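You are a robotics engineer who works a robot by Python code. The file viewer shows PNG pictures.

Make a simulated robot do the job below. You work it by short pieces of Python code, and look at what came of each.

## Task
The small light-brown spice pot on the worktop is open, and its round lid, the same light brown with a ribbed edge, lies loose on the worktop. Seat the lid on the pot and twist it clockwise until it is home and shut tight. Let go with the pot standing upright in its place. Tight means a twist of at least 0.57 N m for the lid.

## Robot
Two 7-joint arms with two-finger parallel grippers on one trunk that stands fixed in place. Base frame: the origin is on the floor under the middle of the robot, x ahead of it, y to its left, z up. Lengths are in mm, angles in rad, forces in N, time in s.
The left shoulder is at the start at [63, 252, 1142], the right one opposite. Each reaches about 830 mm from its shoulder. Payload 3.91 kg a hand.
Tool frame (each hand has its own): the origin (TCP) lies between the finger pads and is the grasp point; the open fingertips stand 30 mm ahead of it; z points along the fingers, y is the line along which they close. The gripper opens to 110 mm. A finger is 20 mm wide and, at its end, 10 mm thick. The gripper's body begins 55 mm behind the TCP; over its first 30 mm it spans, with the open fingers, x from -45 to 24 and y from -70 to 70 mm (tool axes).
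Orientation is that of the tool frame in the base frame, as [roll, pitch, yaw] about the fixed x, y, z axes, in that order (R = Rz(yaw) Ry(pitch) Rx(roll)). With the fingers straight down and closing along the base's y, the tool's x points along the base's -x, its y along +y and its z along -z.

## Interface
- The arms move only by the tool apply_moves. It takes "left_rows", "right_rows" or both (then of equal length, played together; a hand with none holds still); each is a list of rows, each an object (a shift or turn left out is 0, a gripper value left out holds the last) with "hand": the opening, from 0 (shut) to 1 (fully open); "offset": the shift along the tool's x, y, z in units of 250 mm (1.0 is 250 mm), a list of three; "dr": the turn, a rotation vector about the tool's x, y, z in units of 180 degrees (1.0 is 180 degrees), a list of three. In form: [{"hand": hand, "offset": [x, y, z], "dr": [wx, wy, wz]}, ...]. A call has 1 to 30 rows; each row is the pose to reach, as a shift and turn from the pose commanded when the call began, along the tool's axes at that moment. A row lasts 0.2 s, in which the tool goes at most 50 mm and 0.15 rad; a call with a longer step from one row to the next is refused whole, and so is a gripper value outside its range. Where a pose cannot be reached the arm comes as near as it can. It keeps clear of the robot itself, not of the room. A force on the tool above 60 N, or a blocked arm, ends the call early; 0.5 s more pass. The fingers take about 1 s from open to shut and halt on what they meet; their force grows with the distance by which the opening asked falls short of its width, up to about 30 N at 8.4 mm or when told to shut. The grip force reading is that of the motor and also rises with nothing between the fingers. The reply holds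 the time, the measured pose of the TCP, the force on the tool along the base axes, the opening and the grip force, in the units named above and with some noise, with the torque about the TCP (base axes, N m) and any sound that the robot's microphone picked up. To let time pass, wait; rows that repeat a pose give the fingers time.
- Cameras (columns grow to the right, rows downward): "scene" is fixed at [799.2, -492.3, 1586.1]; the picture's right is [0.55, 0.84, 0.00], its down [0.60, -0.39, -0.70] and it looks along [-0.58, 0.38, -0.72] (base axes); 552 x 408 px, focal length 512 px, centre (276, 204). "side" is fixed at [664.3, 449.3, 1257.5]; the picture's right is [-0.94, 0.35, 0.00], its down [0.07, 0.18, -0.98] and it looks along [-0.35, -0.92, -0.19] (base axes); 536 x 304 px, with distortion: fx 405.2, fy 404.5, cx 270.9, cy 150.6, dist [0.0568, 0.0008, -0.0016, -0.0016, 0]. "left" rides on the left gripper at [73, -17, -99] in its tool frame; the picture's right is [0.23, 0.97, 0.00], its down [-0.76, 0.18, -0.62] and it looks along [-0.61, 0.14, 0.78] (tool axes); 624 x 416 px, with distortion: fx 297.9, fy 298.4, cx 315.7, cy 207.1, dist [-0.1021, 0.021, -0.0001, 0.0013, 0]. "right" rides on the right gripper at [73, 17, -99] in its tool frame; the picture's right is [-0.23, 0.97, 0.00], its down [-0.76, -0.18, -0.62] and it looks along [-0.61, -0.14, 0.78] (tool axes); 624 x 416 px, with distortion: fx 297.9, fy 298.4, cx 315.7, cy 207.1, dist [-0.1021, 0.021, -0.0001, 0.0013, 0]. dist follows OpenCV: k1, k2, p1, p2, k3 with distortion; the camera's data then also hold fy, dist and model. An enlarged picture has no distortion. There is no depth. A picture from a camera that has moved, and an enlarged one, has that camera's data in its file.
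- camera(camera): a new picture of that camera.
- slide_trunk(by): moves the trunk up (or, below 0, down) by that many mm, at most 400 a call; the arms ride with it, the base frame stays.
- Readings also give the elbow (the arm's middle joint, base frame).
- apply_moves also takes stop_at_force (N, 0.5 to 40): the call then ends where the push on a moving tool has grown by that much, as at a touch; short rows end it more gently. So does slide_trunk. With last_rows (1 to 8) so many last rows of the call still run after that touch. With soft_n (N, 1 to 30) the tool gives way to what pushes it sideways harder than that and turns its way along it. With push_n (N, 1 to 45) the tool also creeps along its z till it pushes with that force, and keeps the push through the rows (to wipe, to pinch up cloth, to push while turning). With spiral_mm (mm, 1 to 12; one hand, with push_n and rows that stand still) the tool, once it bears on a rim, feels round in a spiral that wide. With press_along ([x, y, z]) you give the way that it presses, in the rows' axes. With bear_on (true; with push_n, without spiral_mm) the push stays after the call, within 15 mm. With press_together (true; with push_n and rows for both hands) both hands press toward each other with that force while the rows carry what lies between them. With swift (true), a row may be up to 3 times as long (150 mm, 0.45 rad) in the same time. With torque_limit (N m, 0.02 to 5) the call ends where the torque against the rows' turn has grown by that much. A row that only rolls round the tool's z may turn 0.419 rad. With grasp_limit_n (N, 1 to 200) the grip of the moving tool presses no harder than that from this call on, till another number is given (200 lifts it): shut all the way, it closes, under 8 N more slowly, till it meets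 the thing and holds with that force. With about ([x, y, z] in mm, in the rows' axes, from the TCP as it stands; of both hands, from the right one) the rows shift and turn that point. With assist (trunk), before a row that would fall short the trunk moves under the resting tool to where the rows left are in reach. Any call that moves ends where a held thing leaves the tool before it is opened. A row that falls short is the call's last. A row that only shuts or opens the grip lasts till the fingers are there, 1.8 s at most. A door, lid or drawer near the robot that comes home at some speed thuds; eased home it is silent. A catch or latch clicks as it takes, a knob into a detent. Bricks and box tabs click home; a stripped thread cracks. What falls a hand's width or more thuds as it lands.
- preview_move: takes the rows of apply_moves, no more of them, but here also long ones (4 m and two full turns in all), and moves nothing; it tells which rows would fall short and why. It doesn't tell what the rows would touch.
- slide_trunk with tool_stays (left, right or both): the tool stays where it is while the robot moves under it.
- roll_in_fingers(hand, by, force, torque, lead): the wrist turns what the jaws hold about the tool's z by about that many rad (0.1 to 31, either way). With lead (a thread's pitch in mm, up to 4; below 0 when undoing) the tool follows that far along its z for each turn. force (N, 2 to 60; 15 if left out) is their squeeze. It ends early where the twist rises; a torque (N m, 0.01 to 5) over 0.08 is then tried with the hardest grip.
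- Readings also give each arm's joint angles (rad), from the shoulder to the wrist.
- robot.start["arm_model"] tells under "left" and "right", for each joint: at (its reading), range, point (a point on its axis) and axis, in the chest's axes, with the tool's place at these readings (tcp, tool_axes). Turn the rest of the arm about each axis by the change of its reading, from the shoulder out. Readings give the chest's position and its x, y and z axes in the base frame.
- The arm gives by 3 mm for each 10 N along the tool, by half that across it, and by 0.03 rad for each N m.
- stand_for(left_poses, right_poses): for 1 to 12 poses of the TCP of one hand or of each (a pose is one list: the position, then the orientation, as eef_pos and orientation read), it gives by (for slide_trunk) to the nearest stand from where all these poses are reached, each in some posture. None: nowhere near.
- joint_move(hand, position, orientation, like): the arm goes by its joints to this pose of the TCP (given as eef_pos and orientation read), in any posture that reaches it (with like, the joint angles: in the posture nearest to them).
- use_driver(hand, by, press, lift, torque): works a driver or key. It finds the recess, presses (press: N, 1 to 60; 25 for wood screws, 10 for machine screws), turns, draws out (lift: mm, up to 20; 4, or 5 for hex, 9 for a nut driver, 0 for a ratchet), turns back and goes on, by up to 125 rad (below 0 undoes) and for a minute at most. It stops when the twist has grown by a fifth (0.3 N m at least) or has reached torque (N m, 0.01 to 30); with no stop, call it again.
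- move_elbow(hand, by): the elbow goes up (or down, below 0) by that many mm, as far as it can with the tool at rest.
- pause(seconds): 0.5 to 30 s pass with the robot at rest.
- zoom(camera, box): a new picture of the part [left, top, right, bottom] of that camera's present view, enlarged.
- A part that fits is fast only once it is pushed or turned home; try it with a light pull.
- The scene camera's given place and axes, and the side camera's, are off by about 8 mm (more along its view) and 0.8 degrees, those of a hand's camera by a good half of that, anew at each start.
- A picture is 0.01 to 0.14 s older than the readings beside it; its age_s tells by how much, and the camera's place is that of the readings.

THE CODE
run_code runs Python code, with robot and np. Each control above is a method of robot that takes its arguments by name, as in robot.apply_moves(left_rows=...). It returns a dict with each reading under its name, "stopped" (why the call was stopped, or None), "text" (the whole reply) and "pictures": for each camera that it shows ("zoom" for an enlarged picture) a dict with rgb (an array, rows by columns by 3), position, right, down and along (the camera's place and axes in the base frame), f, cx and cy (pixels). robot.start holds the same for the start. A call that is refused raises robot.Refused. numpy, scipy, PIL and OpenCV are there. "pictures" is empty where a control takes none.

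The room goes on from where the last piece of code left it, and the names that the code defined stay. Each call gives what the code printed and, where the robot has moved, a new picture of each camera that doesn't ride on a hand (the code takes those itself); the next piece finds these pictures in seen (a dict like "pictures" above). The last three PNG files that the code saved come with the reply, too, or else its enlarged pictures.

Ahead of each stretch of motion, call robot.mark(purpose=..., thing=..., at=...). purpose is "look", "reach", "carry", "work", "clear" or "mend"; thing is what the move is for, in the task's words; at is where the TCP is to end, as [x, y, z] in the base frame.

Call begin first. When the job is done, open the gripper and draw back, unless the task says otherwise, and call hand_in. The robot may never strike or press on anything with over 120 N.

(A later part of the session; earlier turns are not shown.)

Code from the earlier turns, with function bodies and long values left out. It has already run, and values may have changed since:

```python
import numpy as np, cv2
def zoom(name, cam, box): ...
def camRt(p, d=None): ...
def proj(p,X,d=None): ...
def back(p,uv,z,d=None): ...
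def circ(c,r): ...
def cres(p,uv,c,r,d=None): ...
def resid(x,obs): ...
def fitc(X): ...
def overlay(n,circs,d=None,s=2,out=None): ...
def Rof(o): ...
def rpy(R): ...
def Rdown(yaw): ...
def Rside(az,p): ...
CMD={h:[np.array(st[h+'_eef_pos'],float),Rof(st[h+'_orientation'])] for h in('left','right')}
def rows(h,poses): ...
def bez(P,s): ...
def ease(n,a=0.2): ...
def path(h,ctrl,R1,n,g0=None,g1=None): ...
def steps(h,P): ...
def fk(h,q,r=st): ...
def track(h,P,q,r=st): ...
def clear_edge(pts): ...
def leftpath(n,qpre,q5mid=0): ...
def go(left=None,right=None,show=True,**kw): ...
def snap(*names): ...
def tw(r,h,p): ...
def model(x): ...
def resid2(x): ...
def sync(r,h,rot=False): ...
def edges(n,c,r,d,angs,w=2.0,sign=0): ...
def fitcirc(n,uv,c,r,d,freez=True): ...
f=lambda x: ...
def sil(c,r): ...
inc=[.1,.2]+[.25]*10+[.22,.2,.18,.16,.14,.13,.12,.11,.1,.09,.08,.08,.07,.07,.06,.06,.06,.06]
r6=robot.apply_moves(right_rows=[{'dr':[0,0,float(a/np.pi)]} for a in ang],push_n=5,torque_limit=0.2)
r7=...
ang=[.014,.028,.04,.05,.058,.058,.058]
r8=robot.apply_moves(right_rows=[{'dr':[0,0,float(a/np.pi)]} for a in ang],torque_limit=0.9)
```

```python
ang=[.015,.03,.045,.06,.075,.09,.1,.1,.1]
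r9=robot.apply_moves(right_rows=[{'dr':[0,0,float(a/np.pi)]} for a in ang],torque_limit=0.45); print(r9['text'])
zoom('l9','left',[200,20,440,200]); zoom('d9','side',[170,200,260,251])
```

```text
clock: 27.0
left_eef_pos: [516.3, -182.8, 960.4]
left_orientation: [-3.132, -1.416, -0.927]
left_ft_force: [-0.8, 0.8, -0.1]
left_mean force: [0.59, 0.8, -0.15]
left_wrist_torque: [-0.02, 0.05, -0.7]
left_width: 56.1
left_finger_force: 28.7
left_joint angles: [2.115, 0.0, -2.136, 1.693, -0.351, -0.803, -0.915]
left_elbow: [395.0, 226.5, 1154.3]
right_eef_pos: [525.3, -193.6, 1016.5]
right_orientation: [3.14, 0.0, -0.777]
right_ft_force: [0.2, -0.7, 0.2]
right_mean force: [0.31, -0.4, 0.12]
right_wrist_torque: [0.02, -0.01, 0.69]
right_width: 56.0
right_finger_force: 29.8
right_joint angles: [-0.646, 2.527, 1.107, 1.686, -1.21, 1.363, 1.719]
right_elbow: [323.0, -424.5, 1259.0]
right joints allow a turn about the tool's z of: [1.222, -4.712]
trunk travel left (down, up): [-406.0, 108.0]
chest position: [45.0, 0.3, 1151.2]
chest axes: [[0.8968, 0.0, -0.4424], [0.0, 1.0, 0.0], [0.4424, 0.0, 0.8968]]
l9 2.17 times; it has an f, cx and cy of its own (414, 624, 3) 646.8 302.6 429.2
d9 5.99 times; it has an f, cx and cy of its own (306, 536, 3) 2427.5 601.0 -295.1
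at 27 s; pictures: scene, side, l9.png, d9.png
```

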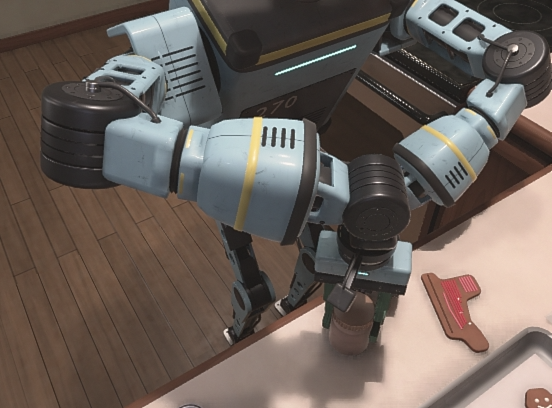

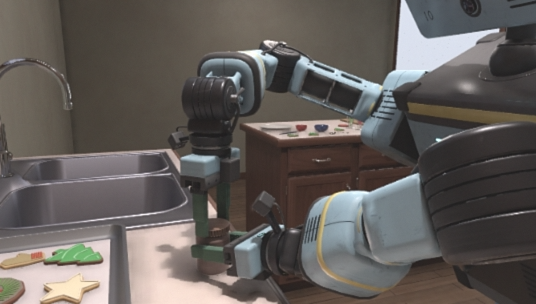

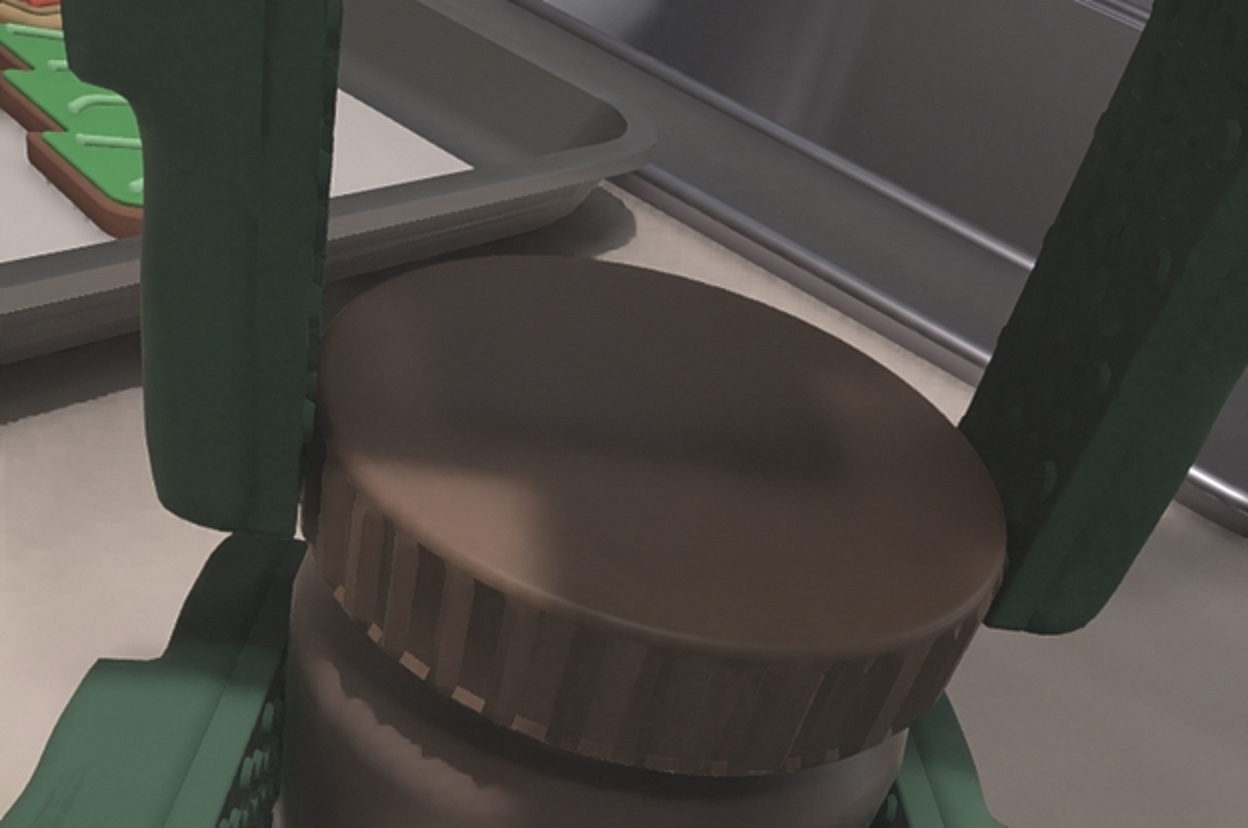

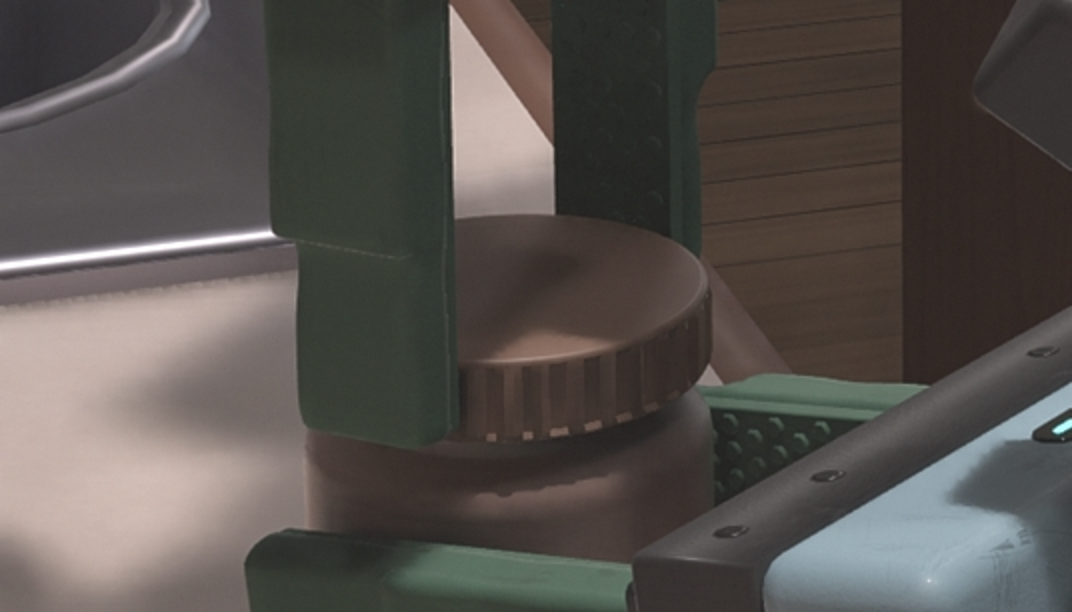

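```python
for h in('left','right'): sync(r9,h,True)
pr,Rr=CMD['right']; pl,Rl=CMD['left']
endR=pr+[-15,-45,125]; endL=pl-110*Rl[:,2]+[0,0,40]
PR=[(pr,Rr,.74)]+[(p,R,.74) for p,R,g in path('right',[pr+[0,0,80],endR],Rr,9)]; PR+=PR[-1:]*3
PL=[(pl,Rl,0)]+[(pl,Rl,.78)]*4+[(p,R,.78) for p,R,g in path('left',[pl-65*Rl[:,2],endL],Rl,8)]
PR=[(pr,Rr,.74)]*3+[(p,R,.74) for p,R,g in path('right',[pr+[0,0,80],endR],Rr,12)]
PL=[(pl,Rl,None)]*3+[(pl,Rl,.78)]*4+[(p,R,.78) for p,R,g in path('left',[pl-65*Rl[:,2],endL],Rl,8)]
pv=robot.preview_move(left_rows=rows('left',PL),right_rows=rows('right',PR)); print(pv['text'],steps('left',PL),steps('right',PR))
if pv['text'].startswith('every'):
    robot.mark(purpose='clear',thing='lid and spice pot',at=endR.tolist())
    r10=go(PL,PR)
    zoom('l10','left',[200,60,420,220]); zoom('d10','side',[165,212,265,280]); zoom('s10','scene',[305,285,397,364])
```

```text
every row is in reach [18.286  0.   ] [14.574  0.   ]
None
clock: 30.9
left_eef_pos: [448.2, -96.3, 1018.1]
left_orientation: [-3.128, -1.416, -0.907]
left_ft_force: [-0.6, 0.6, -0.1]
left_wrist_torque: [-0.03, 0.0, 0.0]
left_width: 86.0
left_finger_force: 0.0
left_joint angles: [2.297, 0.23, -2.152, 2.183, -0.262, -1.012, -0.993]
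left_elbow: [382.8, 304.3, 1212.4]
right_eef_pos: [510.5, -238.9, 1140.5]
right_orientation: [3.14, 0.0, -0.777]
right_ft_force: [-0.6, -0.1, -0.4]
right_wrist_torque: [-0.01, 0.0, -0.04]
right_width: 81.0
right_finger_force: 0.0
right_joint angles: [-0.452, 2.438, 1.183, 1.616, -1.08, 1.621, 1.602]
right_elbow: [281.9, -447.7, 1299.4]
left joints allow a turn about the tool's z of: [1.396, -5.061]
right joints allow a turn about the tool's z of: [1.396, -4.712]
trunk travel left (down, up): [-406.0, 108.0]
chest position: [44.2, 0.1, 1152.3]
chest axes: [[0.8975, 0.0, -0.4411], [0.0, 1.0, 0.0], [0.4411, 0.0, 0.8975]]
l10 2.49 times; it has an f, cx and cy of its own (414, 624, 3) 741.9 327.8 381.1
d10 4.51 times; it has an f, cx and cy of its own (306, 536, 3) 1827.7 518.5 -276.2
s10 5.16 times; it has an f, cx and cy of its own (408, 552, 3) 2645.8 -111.3 -418.3
at 31 s; pictures: scene, side, l10.png, d10.png, s10.png
```

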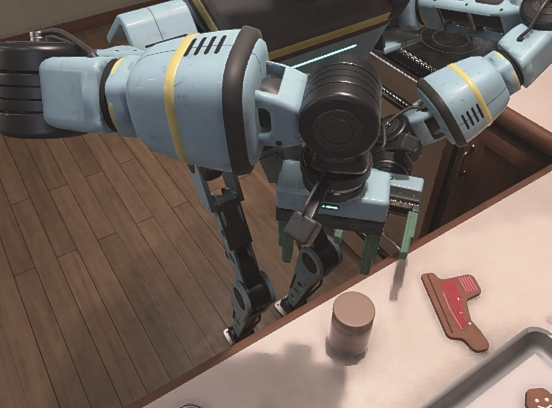

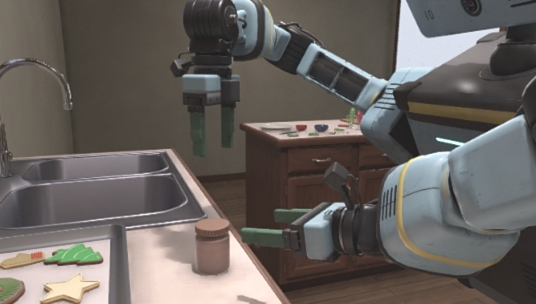

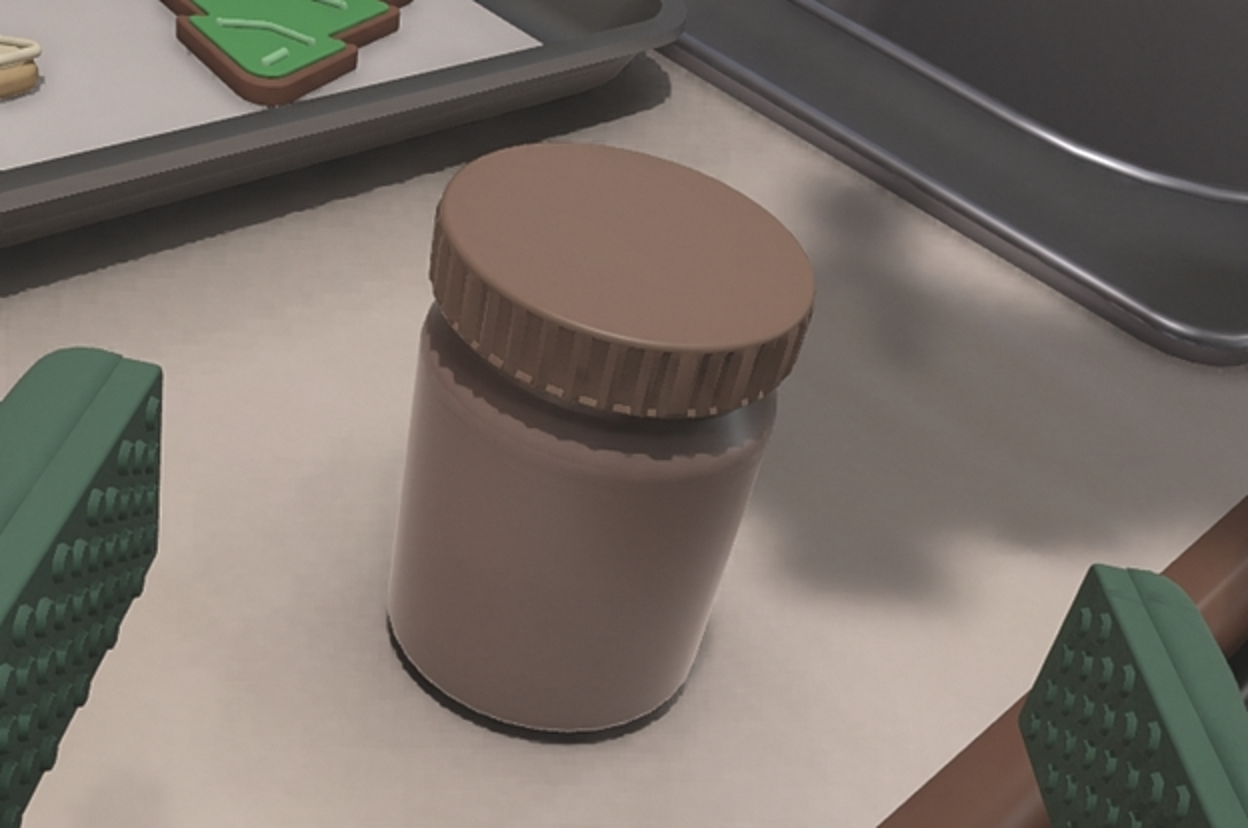

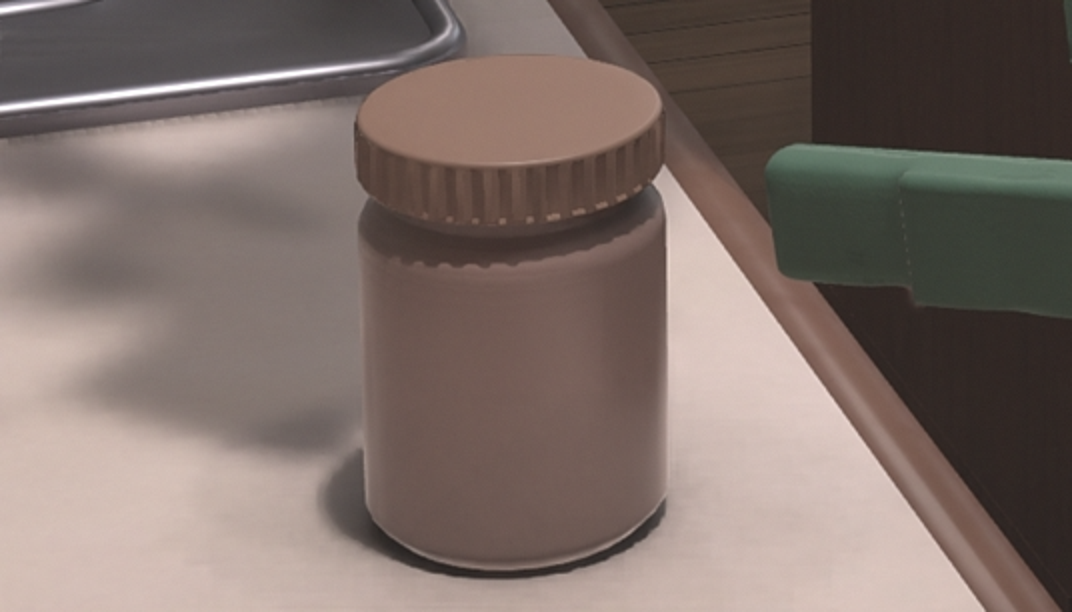

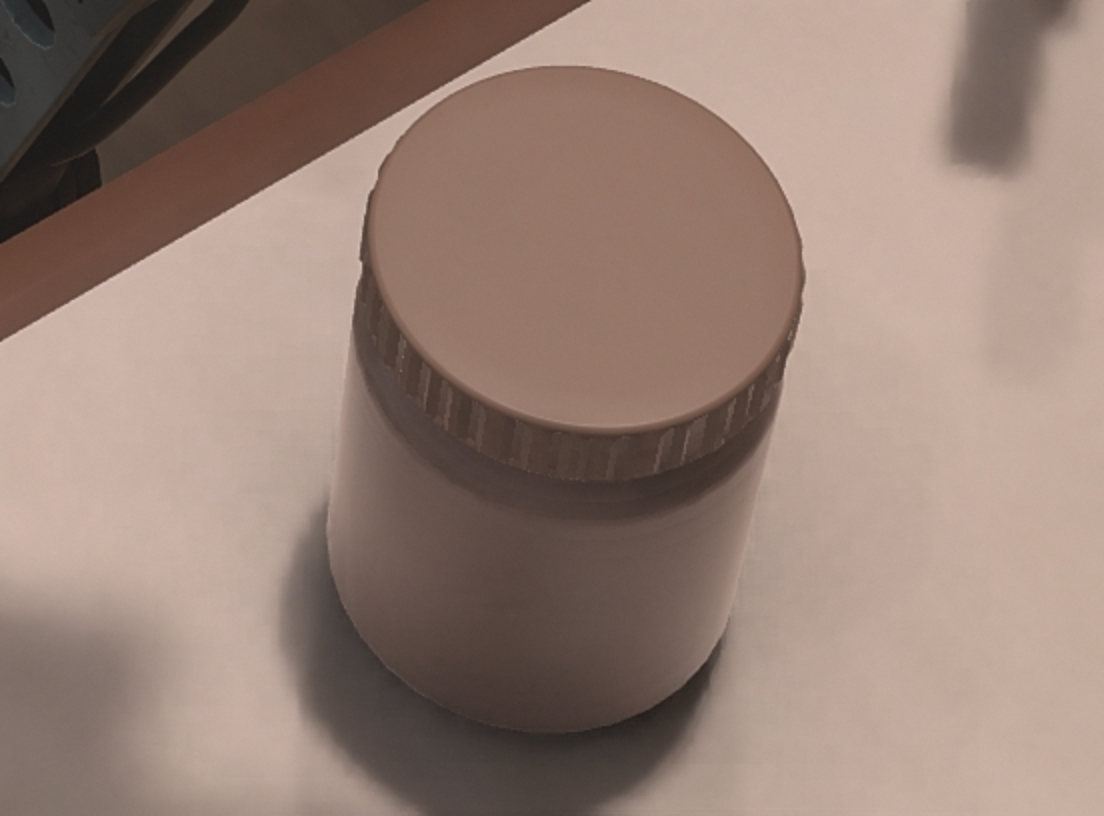

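Request:
hand_in()

```text
Handed in.
```

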